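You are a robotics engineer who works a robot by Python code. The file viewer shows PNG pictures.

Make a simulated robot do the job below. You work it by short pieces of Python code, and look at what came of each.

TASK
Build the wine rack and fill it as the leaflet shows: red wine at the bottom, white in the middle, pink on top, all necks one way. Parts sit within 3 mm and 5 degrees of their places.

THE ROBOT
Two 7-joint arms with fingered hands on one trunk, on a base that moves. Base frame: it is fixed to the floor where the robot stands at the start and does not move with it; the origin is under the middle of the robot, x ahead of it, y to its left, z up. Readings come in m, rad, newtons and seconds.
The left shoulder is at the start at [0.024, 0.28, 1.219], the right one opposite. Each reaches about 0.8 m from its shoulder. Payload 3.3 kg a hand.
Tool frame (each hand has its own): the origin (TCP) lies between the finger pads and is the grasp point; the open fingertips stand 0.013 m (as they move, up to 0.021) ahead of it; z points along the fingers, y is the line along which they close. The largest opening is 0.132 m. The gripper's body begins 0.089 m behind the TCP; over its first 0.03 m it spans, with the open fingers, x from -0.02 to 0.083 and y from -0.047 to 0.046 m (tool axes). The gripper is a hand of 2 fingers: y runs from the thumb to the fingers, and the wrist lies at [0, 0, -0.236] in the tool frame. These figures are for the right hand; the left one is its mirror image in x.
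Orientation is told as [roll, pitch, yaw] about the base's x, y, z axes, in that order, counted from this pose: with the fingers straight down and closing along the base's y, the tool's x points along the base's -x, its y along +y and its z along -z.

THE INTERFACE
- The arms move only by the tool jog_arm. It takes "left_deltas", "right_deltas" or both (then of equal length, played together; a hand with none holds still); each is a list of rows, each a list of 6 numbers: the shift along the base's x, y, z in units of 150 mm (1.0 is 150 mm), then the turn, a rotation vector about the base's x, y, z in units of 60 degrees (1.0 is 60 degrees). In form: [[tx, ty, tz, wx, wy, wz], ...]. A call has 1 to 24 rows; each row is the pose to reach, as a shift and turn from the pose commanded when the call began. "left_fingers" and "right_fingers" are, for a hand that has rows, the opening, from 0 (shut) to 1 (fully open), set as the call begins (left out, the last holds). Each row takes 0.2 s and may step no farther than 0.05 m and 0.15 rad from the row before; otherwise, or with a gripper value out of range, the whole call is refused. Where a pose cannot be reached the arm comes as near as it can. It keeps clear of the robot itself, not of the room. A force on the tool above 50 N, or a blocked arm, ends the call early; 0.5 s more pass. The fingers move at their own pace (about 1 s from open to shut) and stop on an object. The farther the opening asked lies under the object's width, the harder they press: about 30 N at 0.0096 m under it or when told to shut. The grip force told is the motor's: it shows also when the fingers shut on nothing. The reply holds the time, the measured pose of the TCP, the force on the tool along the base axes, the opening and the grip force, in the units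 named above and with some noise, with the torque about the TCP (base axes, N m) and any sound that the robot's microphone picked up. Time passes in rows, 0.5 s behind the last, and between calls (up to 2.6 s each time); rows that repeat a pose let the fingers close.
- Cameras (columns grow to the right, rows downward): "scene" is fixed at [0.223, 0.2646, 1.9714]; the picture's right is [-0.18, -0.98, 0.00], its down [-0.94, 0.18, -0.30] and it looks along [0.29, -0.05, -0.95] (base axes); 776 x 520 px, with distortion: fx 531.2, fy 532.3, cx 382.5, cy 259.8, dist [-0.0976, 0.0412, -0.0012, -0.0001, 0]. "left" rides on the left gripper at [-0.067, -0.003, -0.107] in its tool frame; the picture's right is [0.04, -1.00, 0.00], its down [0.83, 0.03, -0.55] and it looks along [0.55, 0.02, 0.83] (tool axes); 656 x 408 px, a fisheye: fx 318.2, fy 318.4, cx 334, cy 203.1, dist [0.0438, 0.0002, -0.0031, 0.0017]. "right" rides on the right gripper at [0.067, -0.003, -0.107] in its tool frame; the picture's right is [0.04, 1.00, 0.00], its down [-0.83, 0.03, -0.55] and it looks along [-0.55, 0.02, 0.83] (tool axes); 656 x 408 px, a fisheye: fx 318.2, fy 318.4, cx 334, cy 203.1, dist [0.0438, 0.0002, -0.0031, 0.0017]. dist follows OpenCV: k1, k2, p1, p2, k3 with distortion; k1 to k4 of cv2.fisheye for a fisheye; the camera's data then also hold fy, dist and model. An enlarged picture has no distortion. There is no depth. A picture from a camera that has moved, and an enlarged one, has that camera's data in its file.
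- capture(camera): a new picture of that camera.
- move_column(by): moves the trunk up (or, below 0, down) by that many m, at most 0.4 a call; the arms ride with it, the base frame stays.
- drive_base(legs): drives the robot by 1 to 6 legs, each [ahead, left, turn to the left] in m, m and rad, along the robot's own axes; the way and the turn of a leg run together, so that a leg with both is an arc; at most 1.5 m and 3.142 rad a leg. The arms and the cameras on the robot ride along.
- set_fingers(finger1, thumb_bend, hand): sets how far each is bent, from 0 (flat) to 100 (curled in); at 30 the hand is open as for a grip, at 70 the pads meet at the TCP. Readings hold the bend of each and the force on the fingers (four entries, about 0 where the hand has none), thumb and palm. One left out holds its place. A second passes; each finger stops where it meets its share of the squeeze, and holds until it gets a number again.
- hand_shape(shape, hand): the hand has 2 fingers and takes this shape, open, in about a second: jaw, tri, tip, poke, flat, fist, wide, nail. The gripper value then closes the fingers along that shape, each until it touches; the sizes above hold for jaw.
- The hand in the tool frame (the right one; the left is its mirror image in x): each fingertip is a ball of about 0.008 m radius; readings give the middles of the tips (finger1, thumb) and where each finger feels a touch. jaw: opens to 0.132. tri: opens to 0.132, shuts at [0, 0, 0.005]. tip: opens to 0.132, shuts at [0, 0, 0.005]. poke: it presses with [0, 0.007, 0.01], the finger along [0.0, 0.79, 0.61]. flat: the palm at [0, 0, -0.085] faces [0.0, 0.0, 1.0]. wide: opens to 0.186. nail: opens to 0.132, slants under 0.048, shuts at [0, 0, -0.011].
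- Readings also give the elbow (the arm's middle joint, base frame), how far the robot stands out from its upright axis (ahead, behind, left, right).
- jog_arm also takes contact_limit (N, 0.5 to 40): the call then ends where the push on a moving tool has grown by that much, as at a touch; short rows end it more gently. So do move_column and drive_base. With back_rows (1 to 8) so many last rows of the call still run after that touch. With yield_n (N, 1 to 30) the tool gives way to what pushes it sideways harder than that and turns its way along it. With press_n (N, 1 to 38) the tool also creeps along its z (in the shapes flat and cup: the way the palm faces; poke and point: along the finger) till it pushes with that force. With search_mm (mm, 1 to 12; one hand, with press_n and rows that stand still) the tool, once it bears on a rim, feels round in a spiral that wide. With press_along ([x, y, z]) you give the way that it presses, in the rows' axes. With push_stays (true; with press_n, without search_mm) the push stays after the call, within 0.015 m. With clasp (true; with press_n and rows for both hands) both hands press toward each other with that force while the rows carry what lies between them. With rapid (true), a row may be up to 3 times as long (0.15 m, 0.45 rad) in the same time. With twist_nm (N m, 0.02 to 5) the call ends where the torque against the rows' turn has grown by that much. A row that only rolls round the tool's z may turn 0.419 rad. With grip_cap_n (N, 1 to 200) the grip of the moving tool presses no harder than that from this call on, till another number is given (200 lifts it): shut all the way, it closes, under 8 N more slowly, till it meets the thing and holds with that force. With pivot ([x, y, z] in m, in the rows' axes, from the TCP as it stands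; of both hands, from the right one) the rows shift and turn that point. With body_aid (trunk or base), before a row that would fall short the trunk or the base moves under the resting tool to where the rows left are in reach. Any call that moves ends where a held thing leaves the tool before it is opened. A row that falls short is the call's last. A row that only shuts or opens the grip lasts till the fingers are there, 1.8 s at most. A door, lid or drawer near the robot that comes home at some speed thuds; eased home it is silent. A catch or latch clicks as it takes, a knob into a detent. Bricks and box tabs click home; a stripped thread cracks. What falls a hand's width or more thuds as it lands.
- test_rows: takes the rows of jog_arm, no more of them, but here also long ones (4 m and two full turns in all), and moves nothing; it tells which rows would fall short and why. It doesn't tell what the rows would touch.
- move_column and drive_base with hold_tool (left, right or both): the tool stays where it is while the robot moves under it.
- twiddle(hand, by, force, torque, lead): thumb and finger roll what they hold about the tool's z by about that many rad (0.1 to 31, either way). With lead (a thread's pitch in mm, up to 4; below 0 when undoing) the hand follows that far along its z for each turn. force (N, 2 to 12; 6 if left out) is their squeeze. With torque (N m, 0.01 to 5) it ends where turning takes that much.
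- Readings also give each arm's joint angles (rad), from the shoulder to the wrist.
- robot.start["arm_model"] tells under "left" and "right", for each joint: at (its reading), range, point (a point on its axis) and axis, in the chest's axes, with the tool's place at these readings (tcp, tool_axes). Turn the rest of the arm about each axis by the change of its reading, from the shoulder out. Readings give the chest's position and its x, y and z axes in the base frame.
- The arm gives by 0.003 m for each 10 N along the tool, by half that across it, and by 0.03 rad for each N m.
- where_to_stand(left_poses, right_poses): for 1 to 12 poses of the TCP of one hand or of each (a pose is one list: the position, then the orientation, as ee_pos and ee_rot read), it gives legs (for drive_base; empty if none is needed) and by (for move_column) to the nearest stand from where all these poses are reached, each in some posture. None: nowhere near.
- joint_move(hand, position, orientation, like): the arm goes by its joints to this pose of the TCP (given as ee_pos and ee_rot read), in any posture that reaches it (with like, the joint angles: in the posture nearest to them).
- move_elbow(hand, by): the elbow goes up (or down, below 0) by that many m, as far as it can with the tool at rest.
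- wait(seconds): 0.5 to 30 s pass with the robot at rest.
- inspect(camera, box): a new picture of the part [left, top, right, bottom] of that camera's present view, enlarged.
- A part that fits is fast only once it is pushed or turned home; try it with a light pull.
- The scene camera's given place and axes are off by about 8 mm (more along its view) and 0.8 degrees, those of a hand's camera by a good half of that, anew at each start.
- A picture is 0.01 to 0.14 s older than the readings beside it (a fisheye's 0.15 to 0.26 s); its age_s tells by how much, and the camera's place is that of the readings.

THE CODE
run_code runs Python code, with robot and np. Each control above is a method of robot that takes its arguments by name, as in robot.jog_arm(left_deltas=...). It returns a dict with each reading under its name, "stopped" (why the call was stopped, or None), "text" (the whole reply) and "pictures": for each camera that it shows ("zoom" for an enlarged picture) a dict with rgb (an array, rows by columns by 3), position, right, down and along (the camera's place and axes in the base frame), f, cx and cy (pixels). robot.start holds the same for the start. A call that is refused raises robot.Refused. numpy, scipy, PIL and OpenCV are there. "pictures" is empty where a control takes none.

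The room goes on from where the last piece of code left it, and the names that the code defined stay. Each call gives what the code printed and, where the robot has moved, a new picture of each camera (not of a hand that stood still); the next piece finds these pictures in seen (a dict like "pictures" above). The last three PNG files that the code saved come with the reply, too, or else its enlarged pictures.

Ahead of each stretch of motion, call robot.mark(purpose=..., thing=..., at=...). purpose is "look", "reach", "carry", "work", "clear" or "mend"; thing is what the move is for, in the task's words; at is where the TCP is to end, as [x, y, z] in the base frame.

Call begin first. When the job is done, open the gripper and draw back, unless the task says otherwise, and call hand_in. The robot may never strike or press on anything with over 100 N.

Request:
begin()

```text
The code runs in /workdir/runs/start0.
t: 0.0
left_ee_pos: [0.3595, 0.3819, 1.0495]
left_ee_rot: [0.0, 0.002, -0.001]
left_ft_force: [0.4, -0.2, -0.1]
left_ft_torque: [0.01, -0.01, 0.03]
left_width: 0.1316
left_finger_force: 0.1
left_shape: jaw
left_bend: [30.0, 30.0]
left_finger forces: [0.1, 0.1, 0.1, 0.1, 0.1, 0.0]
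left_fingertips: [[0.0006, 0.074, 0.0052], [-0.0004, -0.0745, 0.0048]]
left_joint angles: [2.407, 0.867, -2.194, 1.883, -1.463, 0.48, -2.262]
left_elbow: [0.1767, 0.4893, 1.3578]
right_ee_pos: [0.3467, -0.0136, 1.1329]
right_ee_rot: [-0.002, 0.0, 0.001]
right_ft_force: [-0.5, 0.2, 0.1]
right_ft_torque: [0.01, 0.02, -0.02]
right_width: 0.1319
right_finger_force: 0.1
right_shape: jaw
right_bend: [30.0, 30.0]
right_finger forces: [0.1, 0.0, 0.0, 0.0, 0.0, 0.0]
right_fingertips: [[0.0001, 0.0741, 0.0046], [0.0005, -0.0744, 0.0055]]
right_joint angles: [2.368, -0.188, -1.785, 1.283, -1.463, 0.831, 1.431]
right_elbow: [0.2272, -0.1991, 1.411]
trunk travel left (down, up): [-0.5, 0.261]
robot x, y, heading: [0.0009, -0.0017, 0.002]
stands out: [0.45, 0.28, 0.565, 0.339]
chest position: [0.0082, 0.0023, 1.2184]
chest axes: [[0.9997, 0.0, -0.0231], [0.0, 1.0, -0.0019], [0.0231, 0.0019, 0.9997]]
at 0 s; pictures: scene, right, left
```

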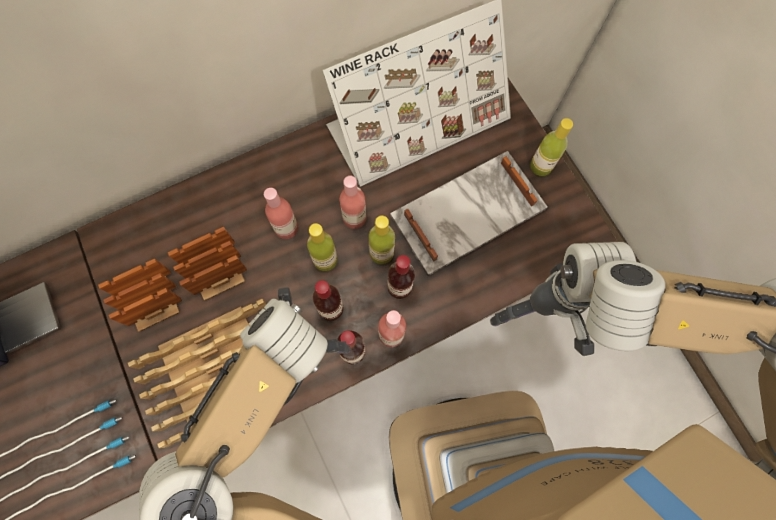

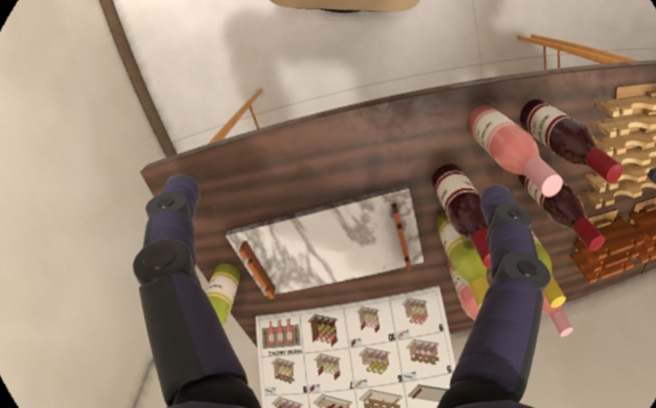

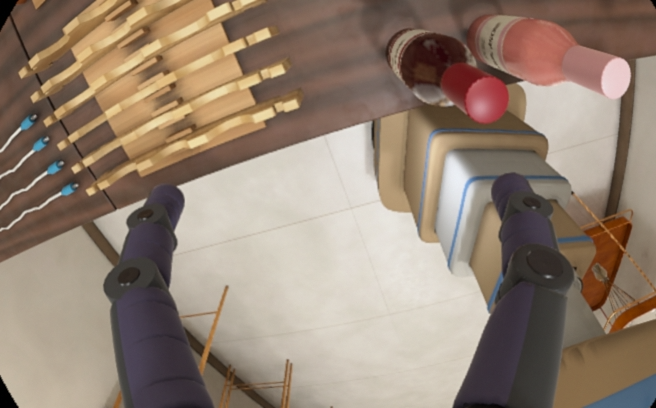

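```python
from PIL import Image
import cv2, json
print(robot.start.keys())
print(json.dumps(robot.start['arm_model'],default=lambda o:o.tolist()))
for k,v in robot.start['pictures'].items():
    print(k,{a:b for a,b in v.items() if a!='rgb'})
r=robot.inspect(camera='scene',box=[315,0,520,190])
z=r['pictures']['zoom']; print(z['rgb'].shape,{a:b for a,b in z.items() if a!='rgb'})
print(r['text'])
```

```text
dict_keys(['stopped', 'text', 't', 'left_ee_pos', 'left_ee_rot', 'left_ft_force', 'left_ft_torque', 'left_width', 'left_finger_force', 'left_shape', 'left_bend', 'left_finger forces', 'left_fingertips', 'left_joint angles', 'left_elbow', 'right_ee_pos', 'right_ee_rot', 'right_ft_force', 'right_ft_torque', 'right_width', 'right_finger_force', 'right_shape', 'right_bend', 'right_finger forces', 'right_fingertips', 'right_joint angles', 'right_elbow', 'trunk travel left (down, up)', 'robot x, y, heading', 'stands out', 'chest position', 'chest axes', 'pictures', 'arm_model'])
{"left": {"at": [2.40698, 0.86813, -2.19353, 1.88304, -1.46293, 0.48014, -2.26195], "range": [[-1.15192, 2.96706], [-0.40143, 2.56563], [-2.56563, 2.56563], [0.03491, 2.51327], [-1.46608, 1.46608], [-2.00713, 2.00713], [-3.00197, 3.00197]], "point": [[0.0158, 0.2118, 0.0013], [0.0158, 0.2779, 0.0014], [0.0535, 0.3444, 0.0436], [0.1655, 0.4849, 0.1439], [0.3181, 0.3556, 0.1416], [0.3448, 0.3767, 0.0795], [0.3462, 0.3768, 0.0245]], "axis": [[0.0, -1.0, -0.0019], [-0.7443, -0.0013, 0.6678], [-0.4316, -0.7622, -0.4825], [0.3074, 0.3786, -0.873], [-0.6712, -0.564, -0.4809], [-0.6375, 0.7703, -0.0137], [-0.0253, -0.0032, 0.9997]], "slides": [false, false, false, false, false, false, false], "tcp": [0.3508, 0.3774, -0.1568], "tool_axes": [[-0.9997, -0.0004, -0.0253], [-0.0004, 1.0, 0.0032], [0.0253, 0.0032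, -0.9997]]}, "right": {"at": [2.36859, -0.18815, -1.78495, 1.28194, -1.46189, 0.8313, 1.43152], "range": [[-1.15192, 2.96706], [-0.40143, 2.56563], [-2.56563, 2.56563], [0.03491, 2.51327], [-1.46608, 1.46608], [-2.00713, 2.00713], [-3.00197, 3.00197]], "point": [[0.0158, -0.2165, 0.0005], [0.0159, -0.2826, 0.0004], [0.0756, -0.2664, 0.062], [0.2156, -0.2013, 0.198], [0.2774, -0.0112, 0.2066], [0.3304, -0.0183, 0.1603], [0.3318, -0.0182, 0.1053]], "axis": [[0.0, -1.0, -0.0019], [0.7182, 0.0014, -0.6959], [0.6836, 0.1857, 0.7058], [-0.7294, 0.2074, 0.6519], [0.6481, -0.0956, 0.7556], [0.1384, 0.9903, 0.0065], [0.0259, 0.003, -0.9997]], "slides": [false, false, false, false, false, false, false], "tcp": [0.3365, -0.0176, -0.076], "tool_axes": [[-0.9997, -0.0003, -0.0259], [-0.0004, 1.0, 0.003], [0.0259, 0.003, -0.9997]]}}
scene {'position': array([0.223 , 0.2646, 1.9714]), 'right': array([-0.1838, -0.983 ,  0.    ]), 'down': array([-0.9387,  0.1755, -0.2967]), 'along': array([ 0.2916, -0.0545, -0.955 ]), 'f': 531.2, 'cx': 382.5, 'cy': 259.8, 'fy': 532.3, 'dist': array([-0.0976,  0.0412, -0.0012, -0.0001,  0.    ]), 'model': 'radial', 'age_s': 0.034}
right {'position': array([ 0.2797, -0.0149,  1.2384]), 'right': array([-0.0412,  0.9992, -0.0019]), 'down': array([0.8336, 0.0354, 0.5512]), 'along': array([ 0.5508,  0.0211, -0.8343]), 'f': 318.2, 'cx': 334.0, 'cy': 203.1, 'fy': 318.4, 'dist': array([ 0.0438,  0.0002, -0.0031,  0.0017]), 'model': 'fisheye', 'age_s': 0.176}
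left {'position': array([0.4254, 0.3778, 1.1571]), 'right': array([-0.0399, -0.9992,  0.0018]), 'down': array([-0.8319,  0.0342,  0.5538]), 'along': array([-0.5535,  0.0207, -0.8326]), 'f': 318.2, 'cx': 334.0, 'cy': 203.1, 'fy': 318.4, 'dist': array([ 0.0438,  0.0002, -0.0031,  0.0017]), 'model': 'fisheye', 'age_s': 0.21}
(519, 776, 3) {'position': array([0.223 , 0.2646, 1.9714]), 'right': array([-0.1838, -0.983 ,  0.    ]), 'down': array([-0.9387,  0.1755, -0.2967]), 'along': array([ 0.2916, -0.0545, -0.955 ]), 'f': 1406.3, 'cx': 292.4, 'cy': 704.0, 'age_s': 0.034}
2.65 times; it has an f, cx and cy of its own
at 0 s; pictures: 002_zoom.png
```

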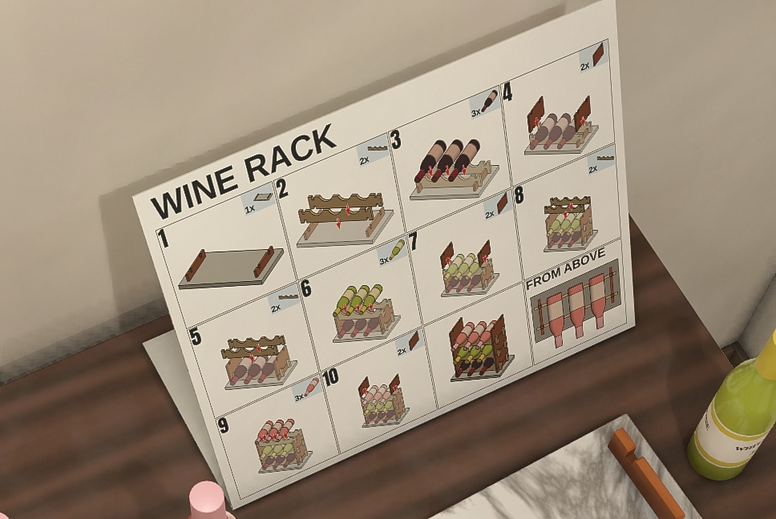

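```python
def zoom(cam,box,name=None,scale=1):
    r=robot.inspect(camera=cam,box=[int(b) for b in box])
    z=r['pictures']['zoom']
    if name:
        im=Image.fromarray(z['rgb'])
        if scale!=1: im=im.resize((int(im.width*scale),int(im.height*scale)),Image.LANCZOS)
        im.save(name+'.png')
    return z
z1=zoom('scene',[325,45,425,125],'a',2)
z2=zoom('scene',[415,15,515,95],'b',2)
z3=zoom('scene',[415,75,515,155],'c',2)
```

```text
at 0 s; pictures: a.png, b.png, c.png
```

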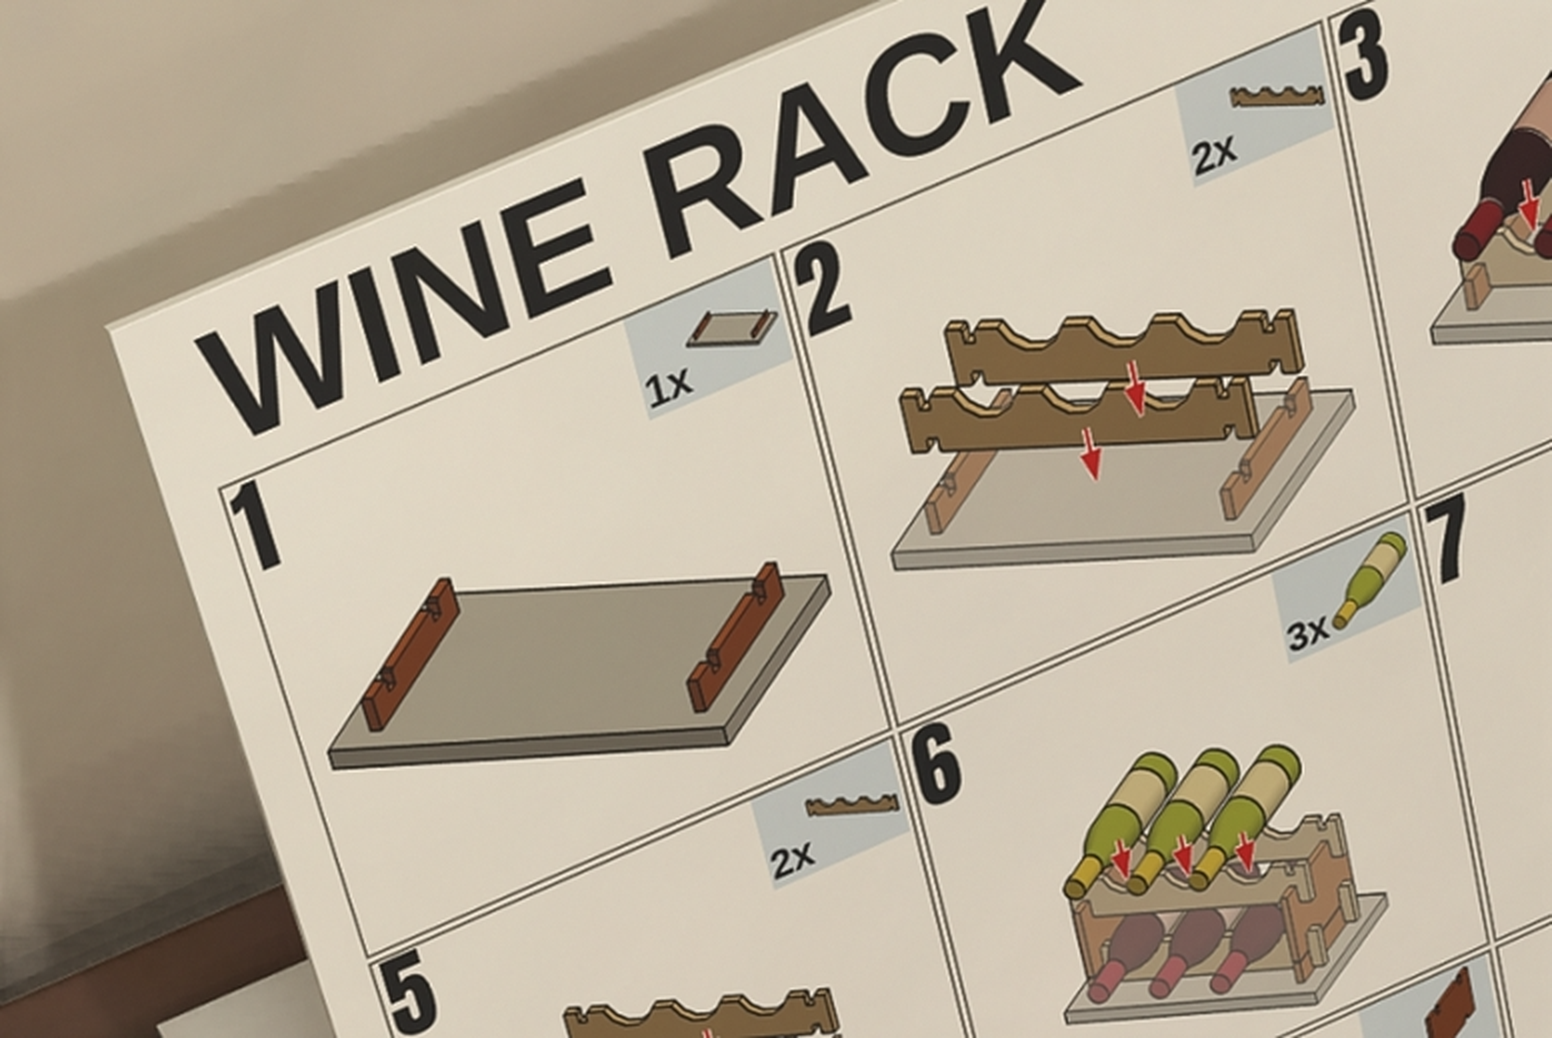

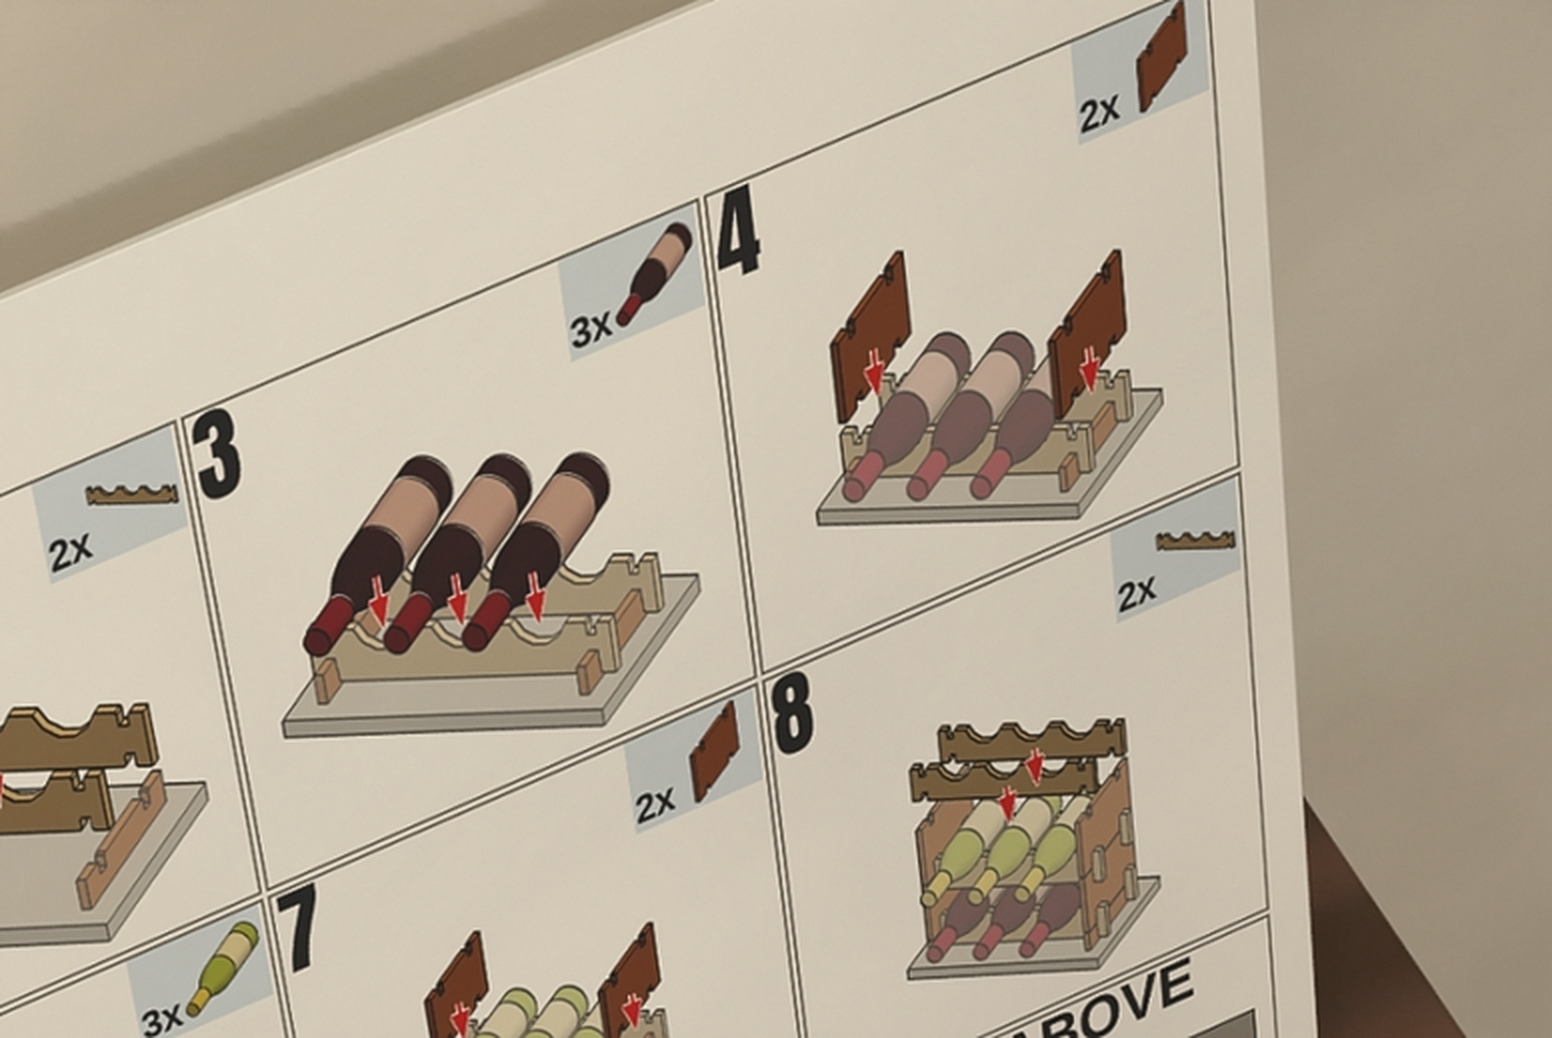

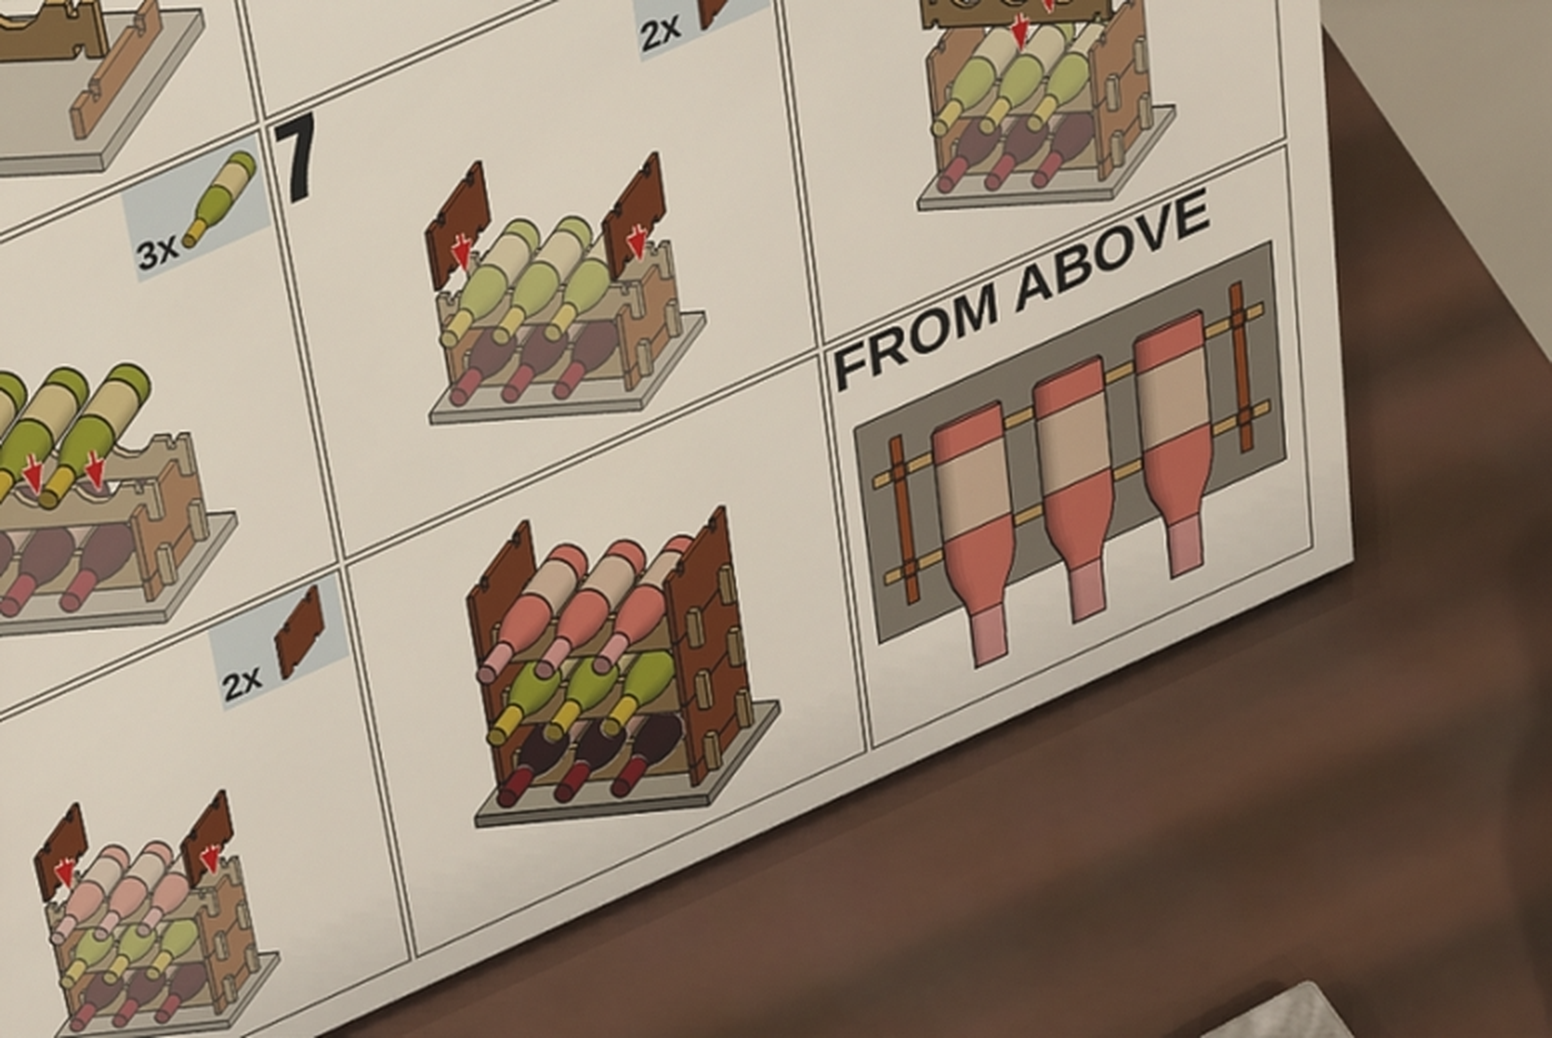

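```python
z1=zoom('scene',[340,105,440,185],'a',2)
zS=zoom('scene',[90,215,260,340],'b',2)
zR=zoom('scene',[110,285,290,455],'c',2)
```

```text
at 0 s; pictures: a.png, b.png, c.png
```

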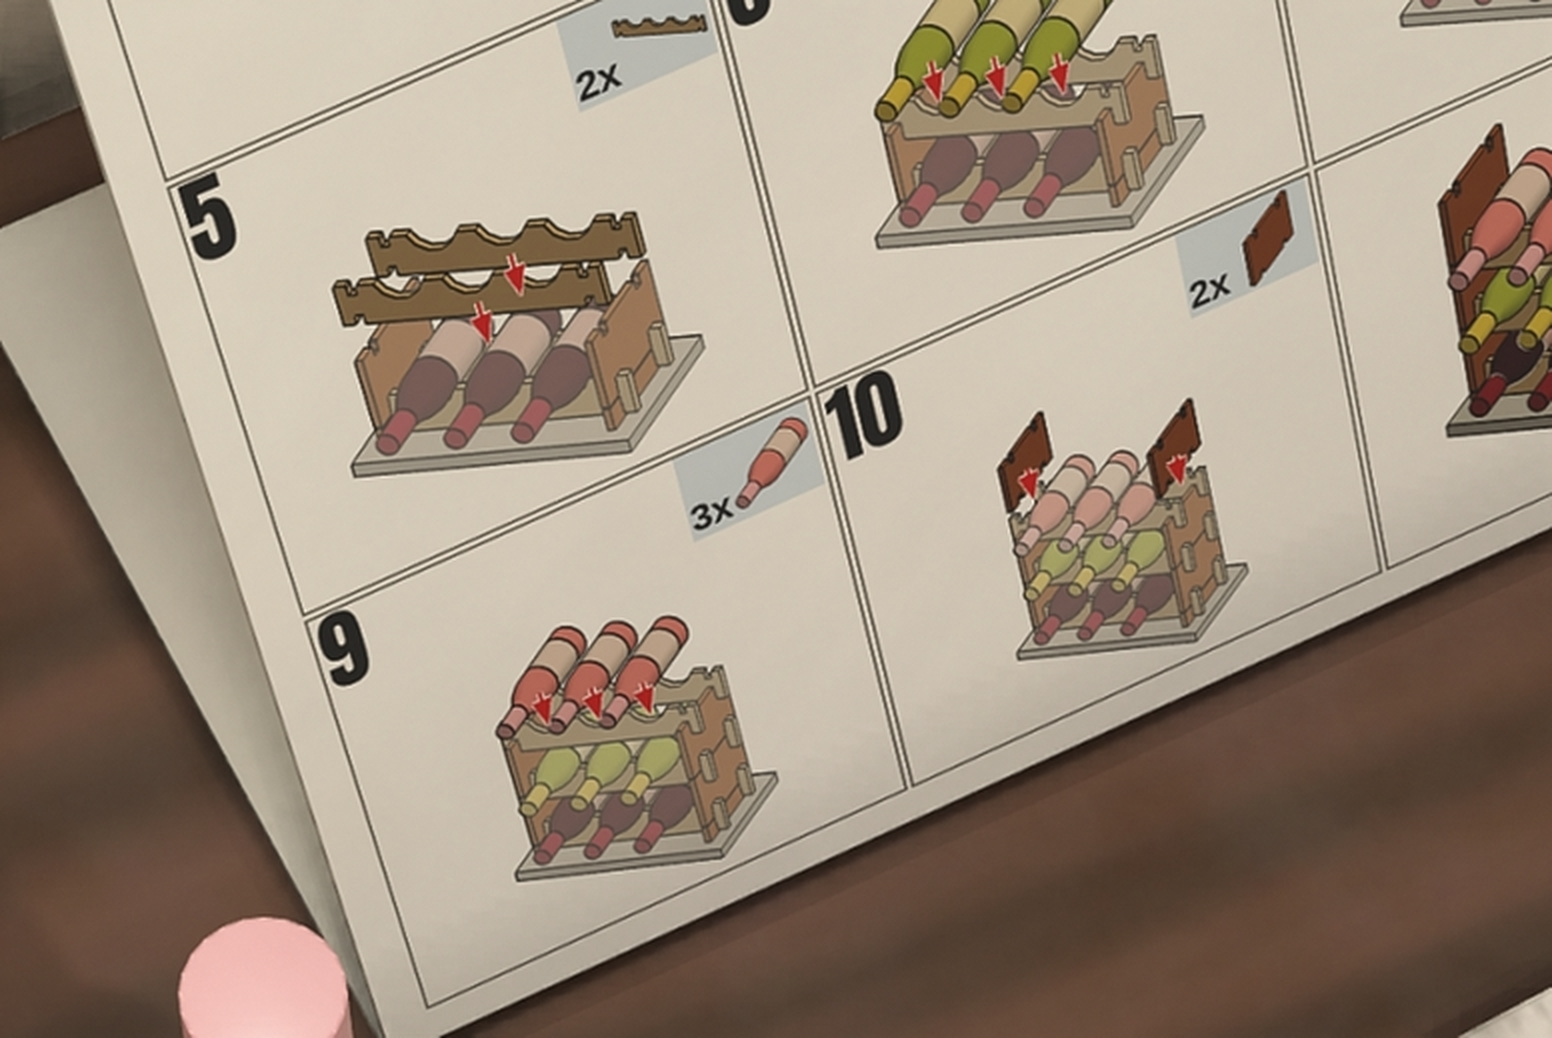

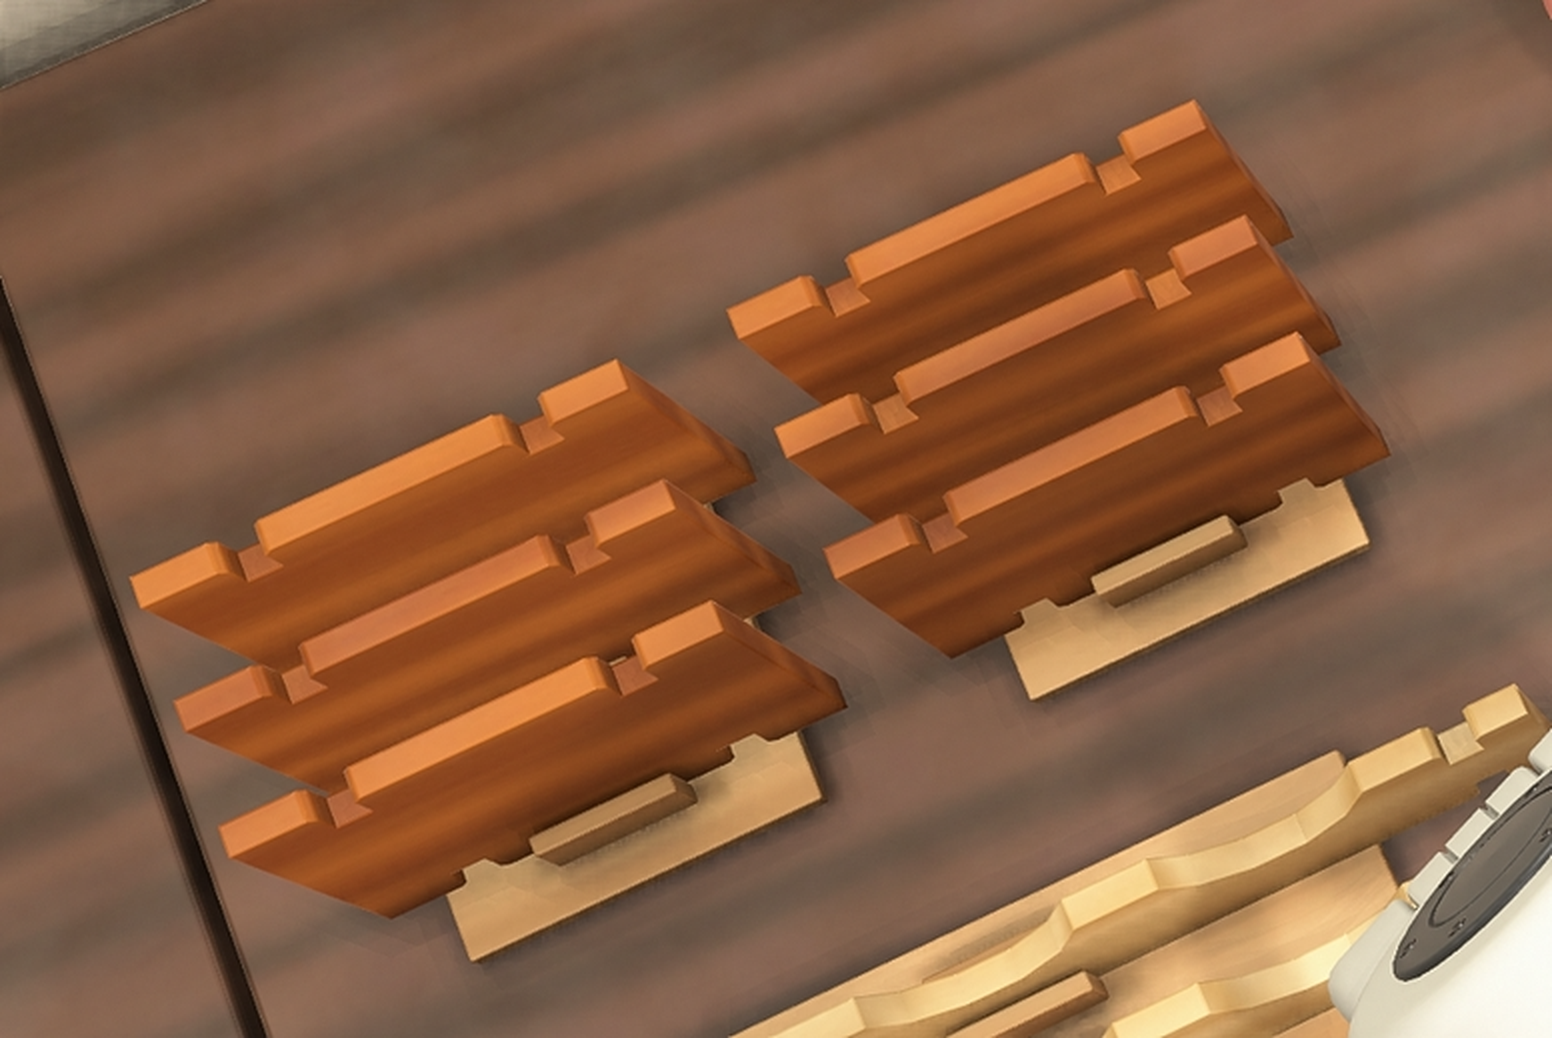

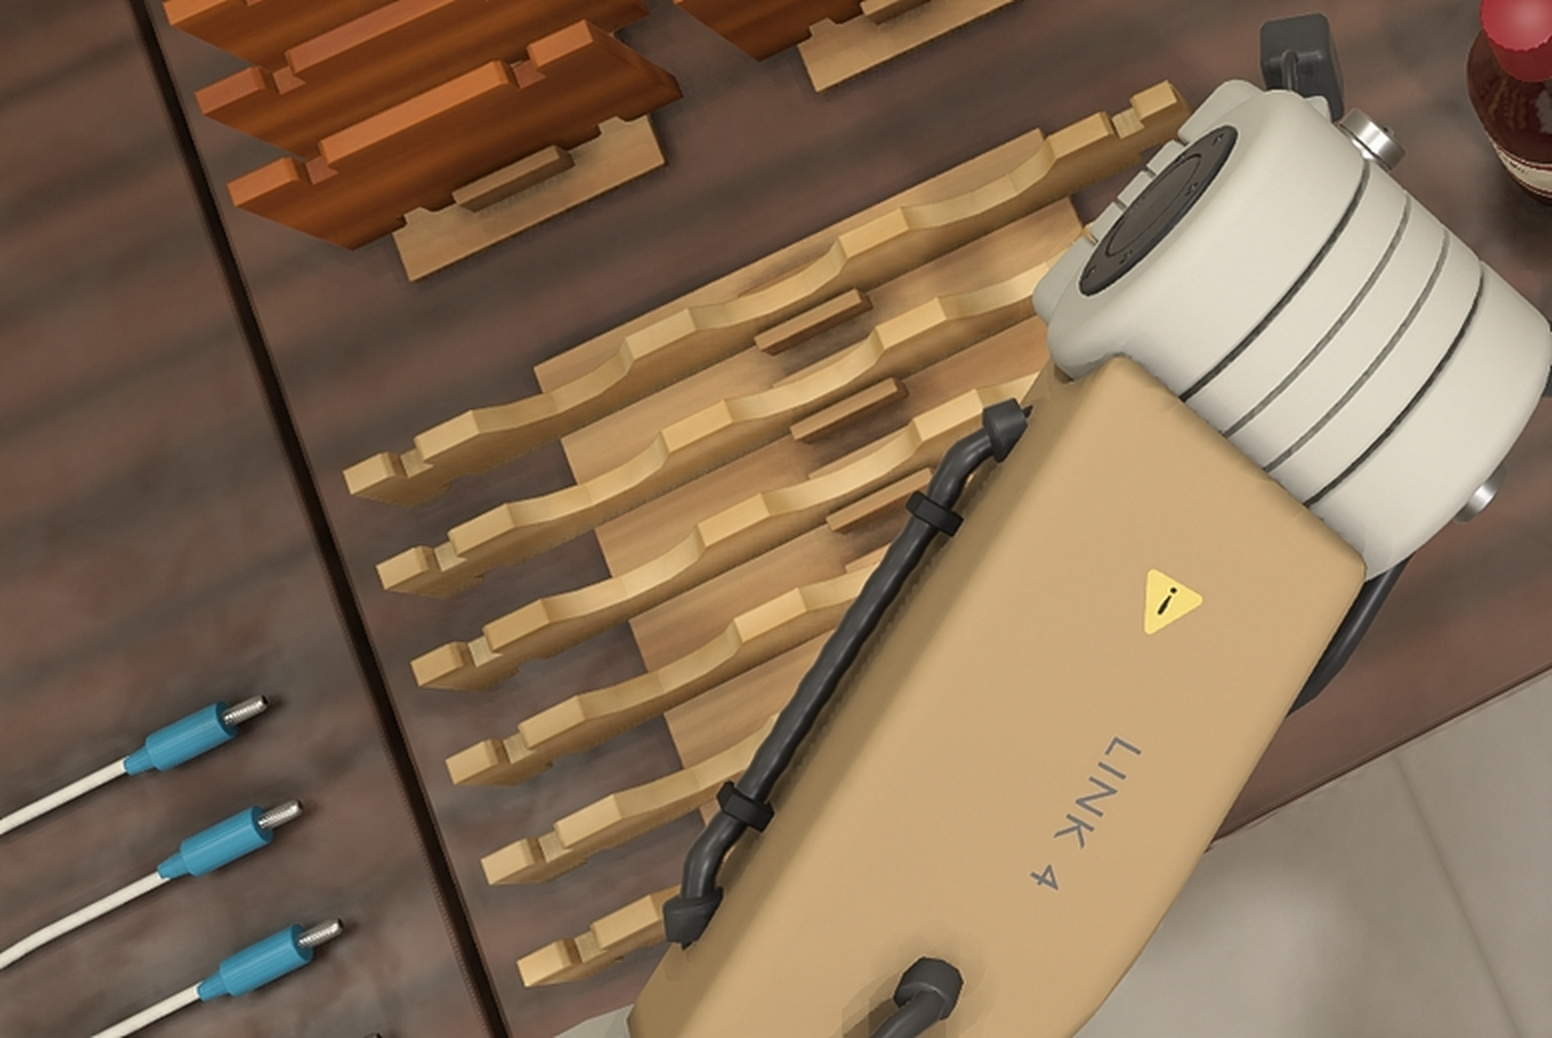

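```python
zB=zoom('scene',[380,140,560,285],'a',2)
zBo=zoom('scene',[245,165,445,375],'b',2)
zY=zoom('scene',[500,100,600,200],'c',2)
```

```text
at 0 s; pictures: a.png, b.png, c.png
```

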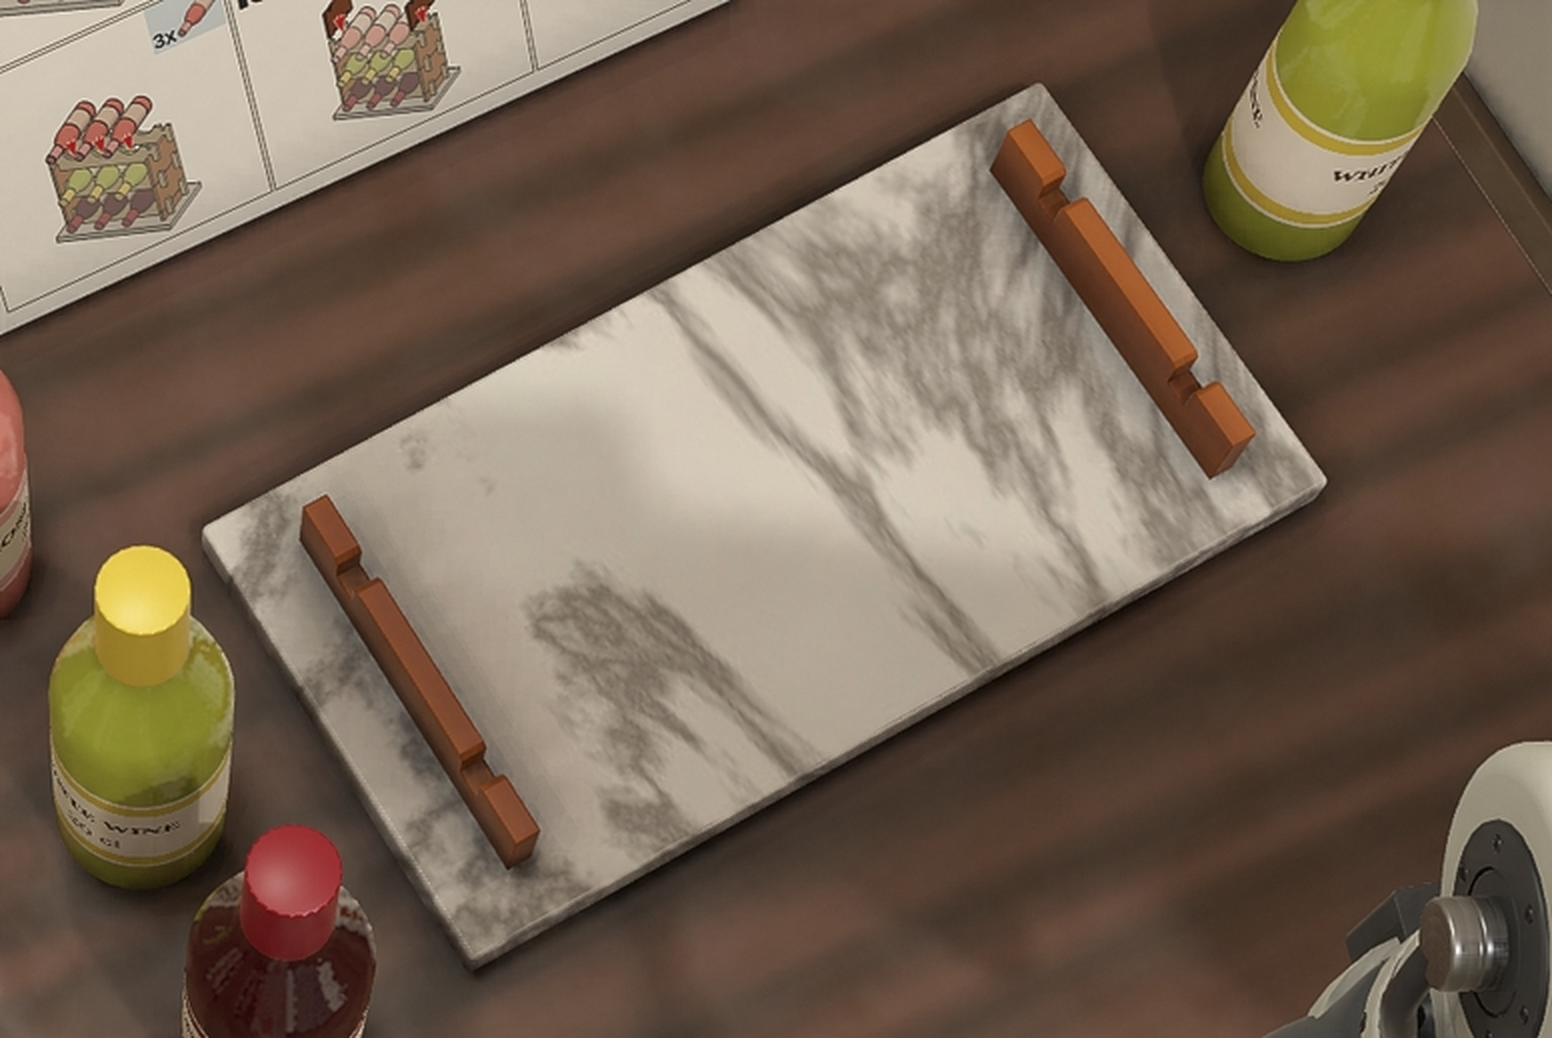

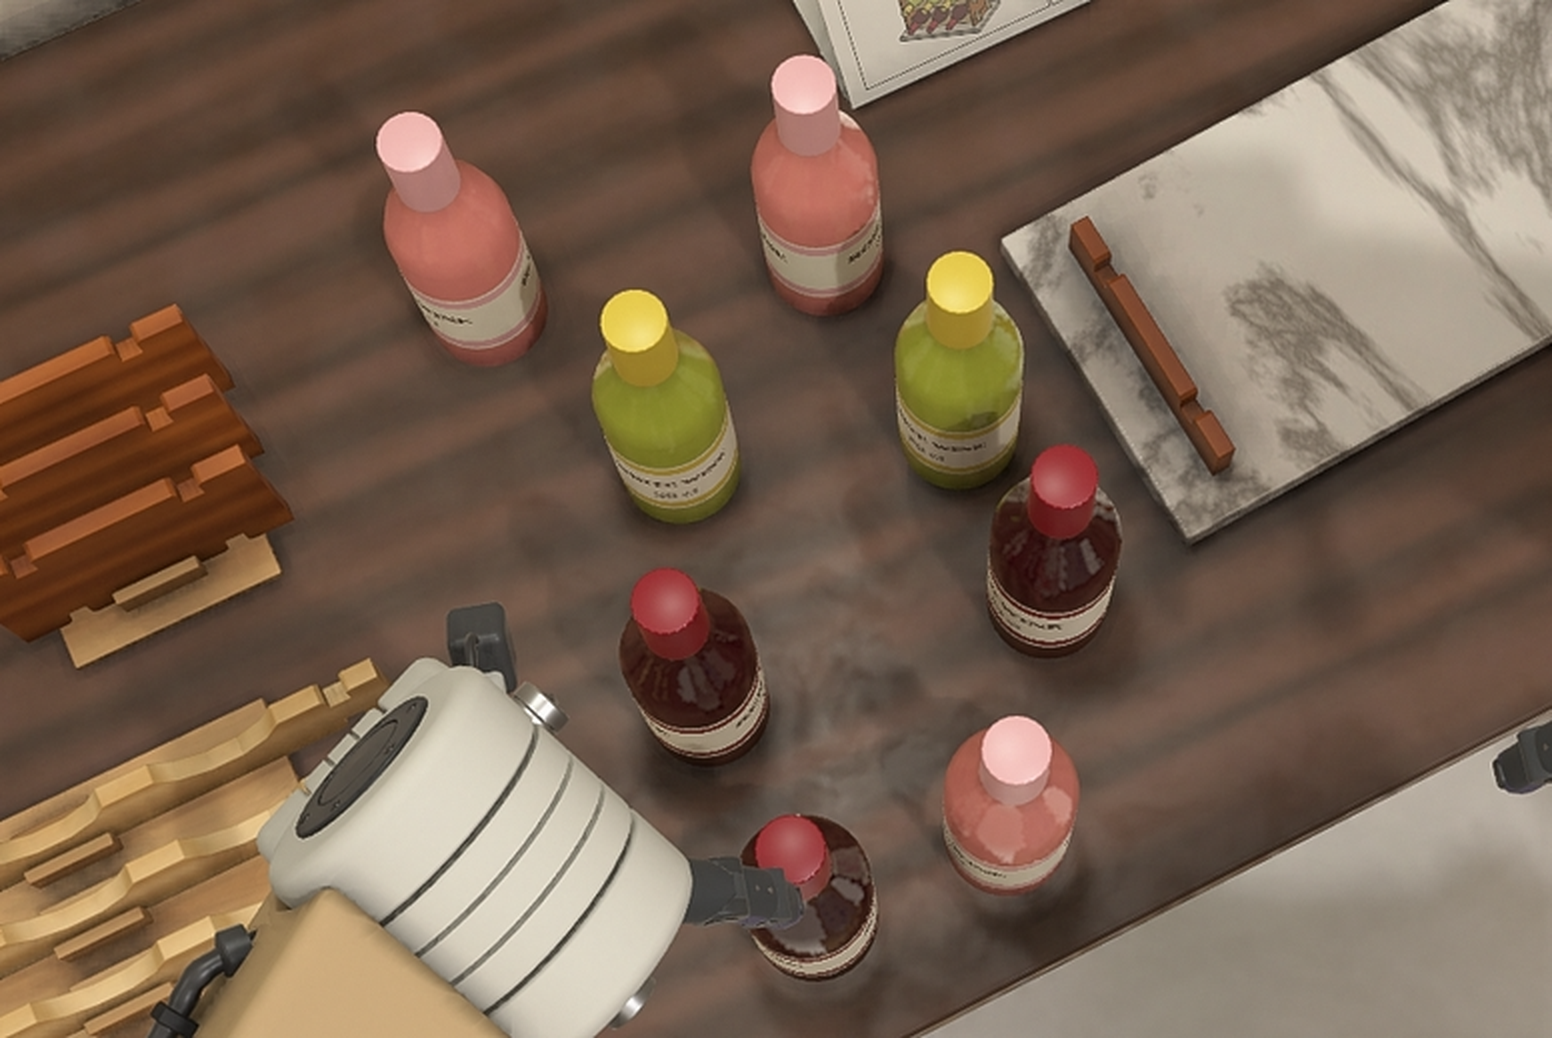

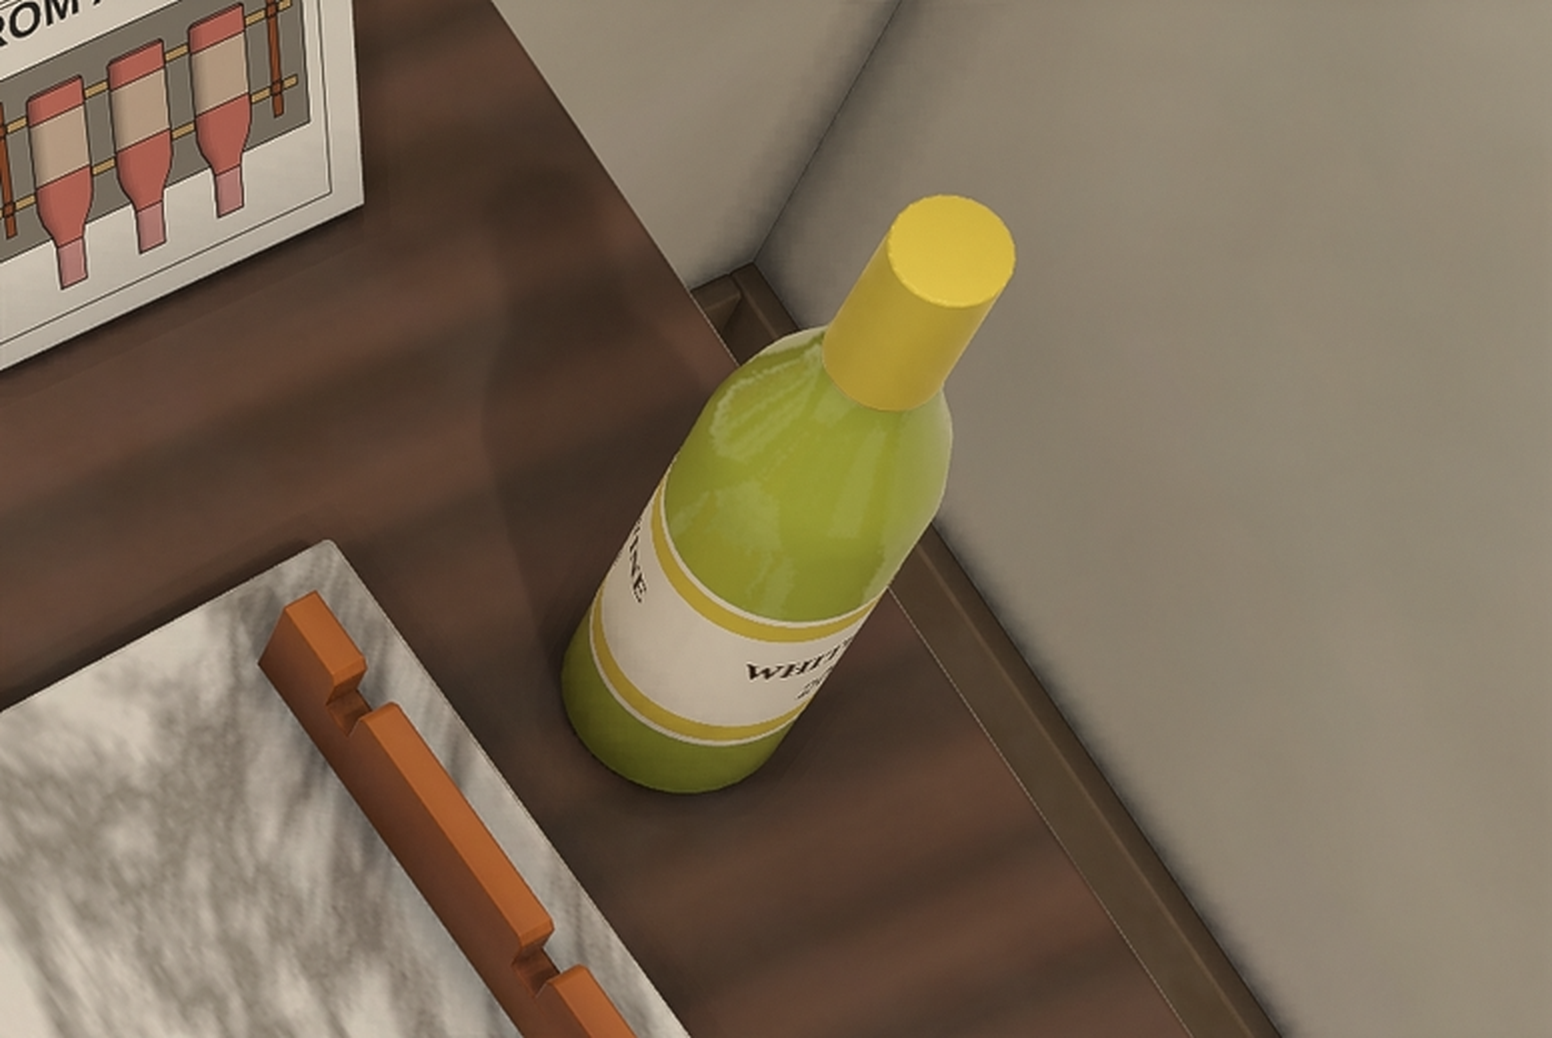

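```python
zRB=zoom('right',[215,165,435,310],'a',2)
zRR=zoom('right',[420,60,656,345],'b',2)
zLR=zoom('left',[0,0,320,210],'c',2)
for z in (zB,zBo,zY,zS,zR,zRB,zRR,zLR):
    print(z['rgb'].shape,{a:b for a,b in z.items() if a!='rgb'})
```

```text
(519, 776, 3) {'position': array([0.223 , 0.2646, 1.9714]), 'right': array([-0.1838, -0.983 ,  0.    ]), 'down': array([-0.9387,  0.1755, -0.2967]), 'along': array([ 0.2916, -0.0545, -0.955 ]), 'f': 1881.5, 'cx': 73.3, 'cy': 429.2, 'age_s': 0.034}
(519, 776, 3) {'position': array([0.223 , 0.2646, 1.9714]), 'right': array([-0.1838, -0.983 ,  0.    ]), 'down': array([-0.9387,  0.1755, -0.2967]), 'along': array([ 0.2916, -0.0545, -0.955 ]), 'f': 1303.5, 'cx': 481.4, 'cy': 233.9, 'age_s': 0.034}
(519, 776, 3) {'position': array([0.223 , 0.2646, 1.9714]), 'right': array([-0.1838, -0.983 ,  0.    ]), 'down': array([-0.9387,  0.1755, -0.2967]), 'along': array([ 0.2916, -0.0545, -0.955 ]), 'f': 2678.5, 'cx': -471.1, 'cy': 821.8, 'age_s': 0.034}
(519, 776, 3) {'position': array([0.223 , 0.2646, 1.9714]), 'right': array([-0.1838, -0.983 ,  0.    ]), 'down': array([-0.9387,  0.1755, -0.2967]), 'along': array([ 0.2916, -0.0545, -0.955 ]), 'f': 2149.0, 'cx': 1246.2, 'cy': 184.9, 'age_s': 0.034}
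(519, 776, 3) {'position': array([0.223 , 0.2646, 1.9714]), 'right': array([-0.1838, -0.983 ,  0.    ]), 'down': array([-0.9387,  0.1755, -0.2967]), 'along': array([ 0.2916, -0.0545, -0.955 ]), 'f': 1559.7, 'cx': 938.6, 'cy': -74.1, 'age_s': 0.034}
(656, 656, 3) {'position': array([ 0.2797, -0.0149,  1.2384]), 'right': array([-0.0412,  0.9992, -0.0019]), 'down': array([0.8336, 0.0354, 0.5512]), 'along': array([ 0.5508,  0.0211, -0.8343]), 'f': 883.5, 'cx': 356.7, 'cy': 223.0, 'age_s': 0.176}
(656, 656, 3) {'position': array([ 0.2797, -0.0149,  1.2384]), 'right': array([-0.0412,  0.9992, -0.0019]), 'down': array([0.8336, 0.0354, 0.5512]), 'along': array([ 0.5508,  0.0211, -0.8343]), 'f': 458.4, 'cx': -106.7, 'cy': 329.6, 'age_s': 0.176}
(656, 656, 3) {'position': array([0.4254, 0.3778, 1.1571]), 'right': array([-0.0399, -0.9992,  0.0018]), 'down': array([-0.8319,  0.0342,  0.5538]), 'along': array([-0.5535,  0.0207, -0.8326]), 'f': 301.3, 'cx': 646.0, 'cy': 646.0, 'age_s': 0.21}
at 0 s; pictures: a.png, b.png, c.png
```

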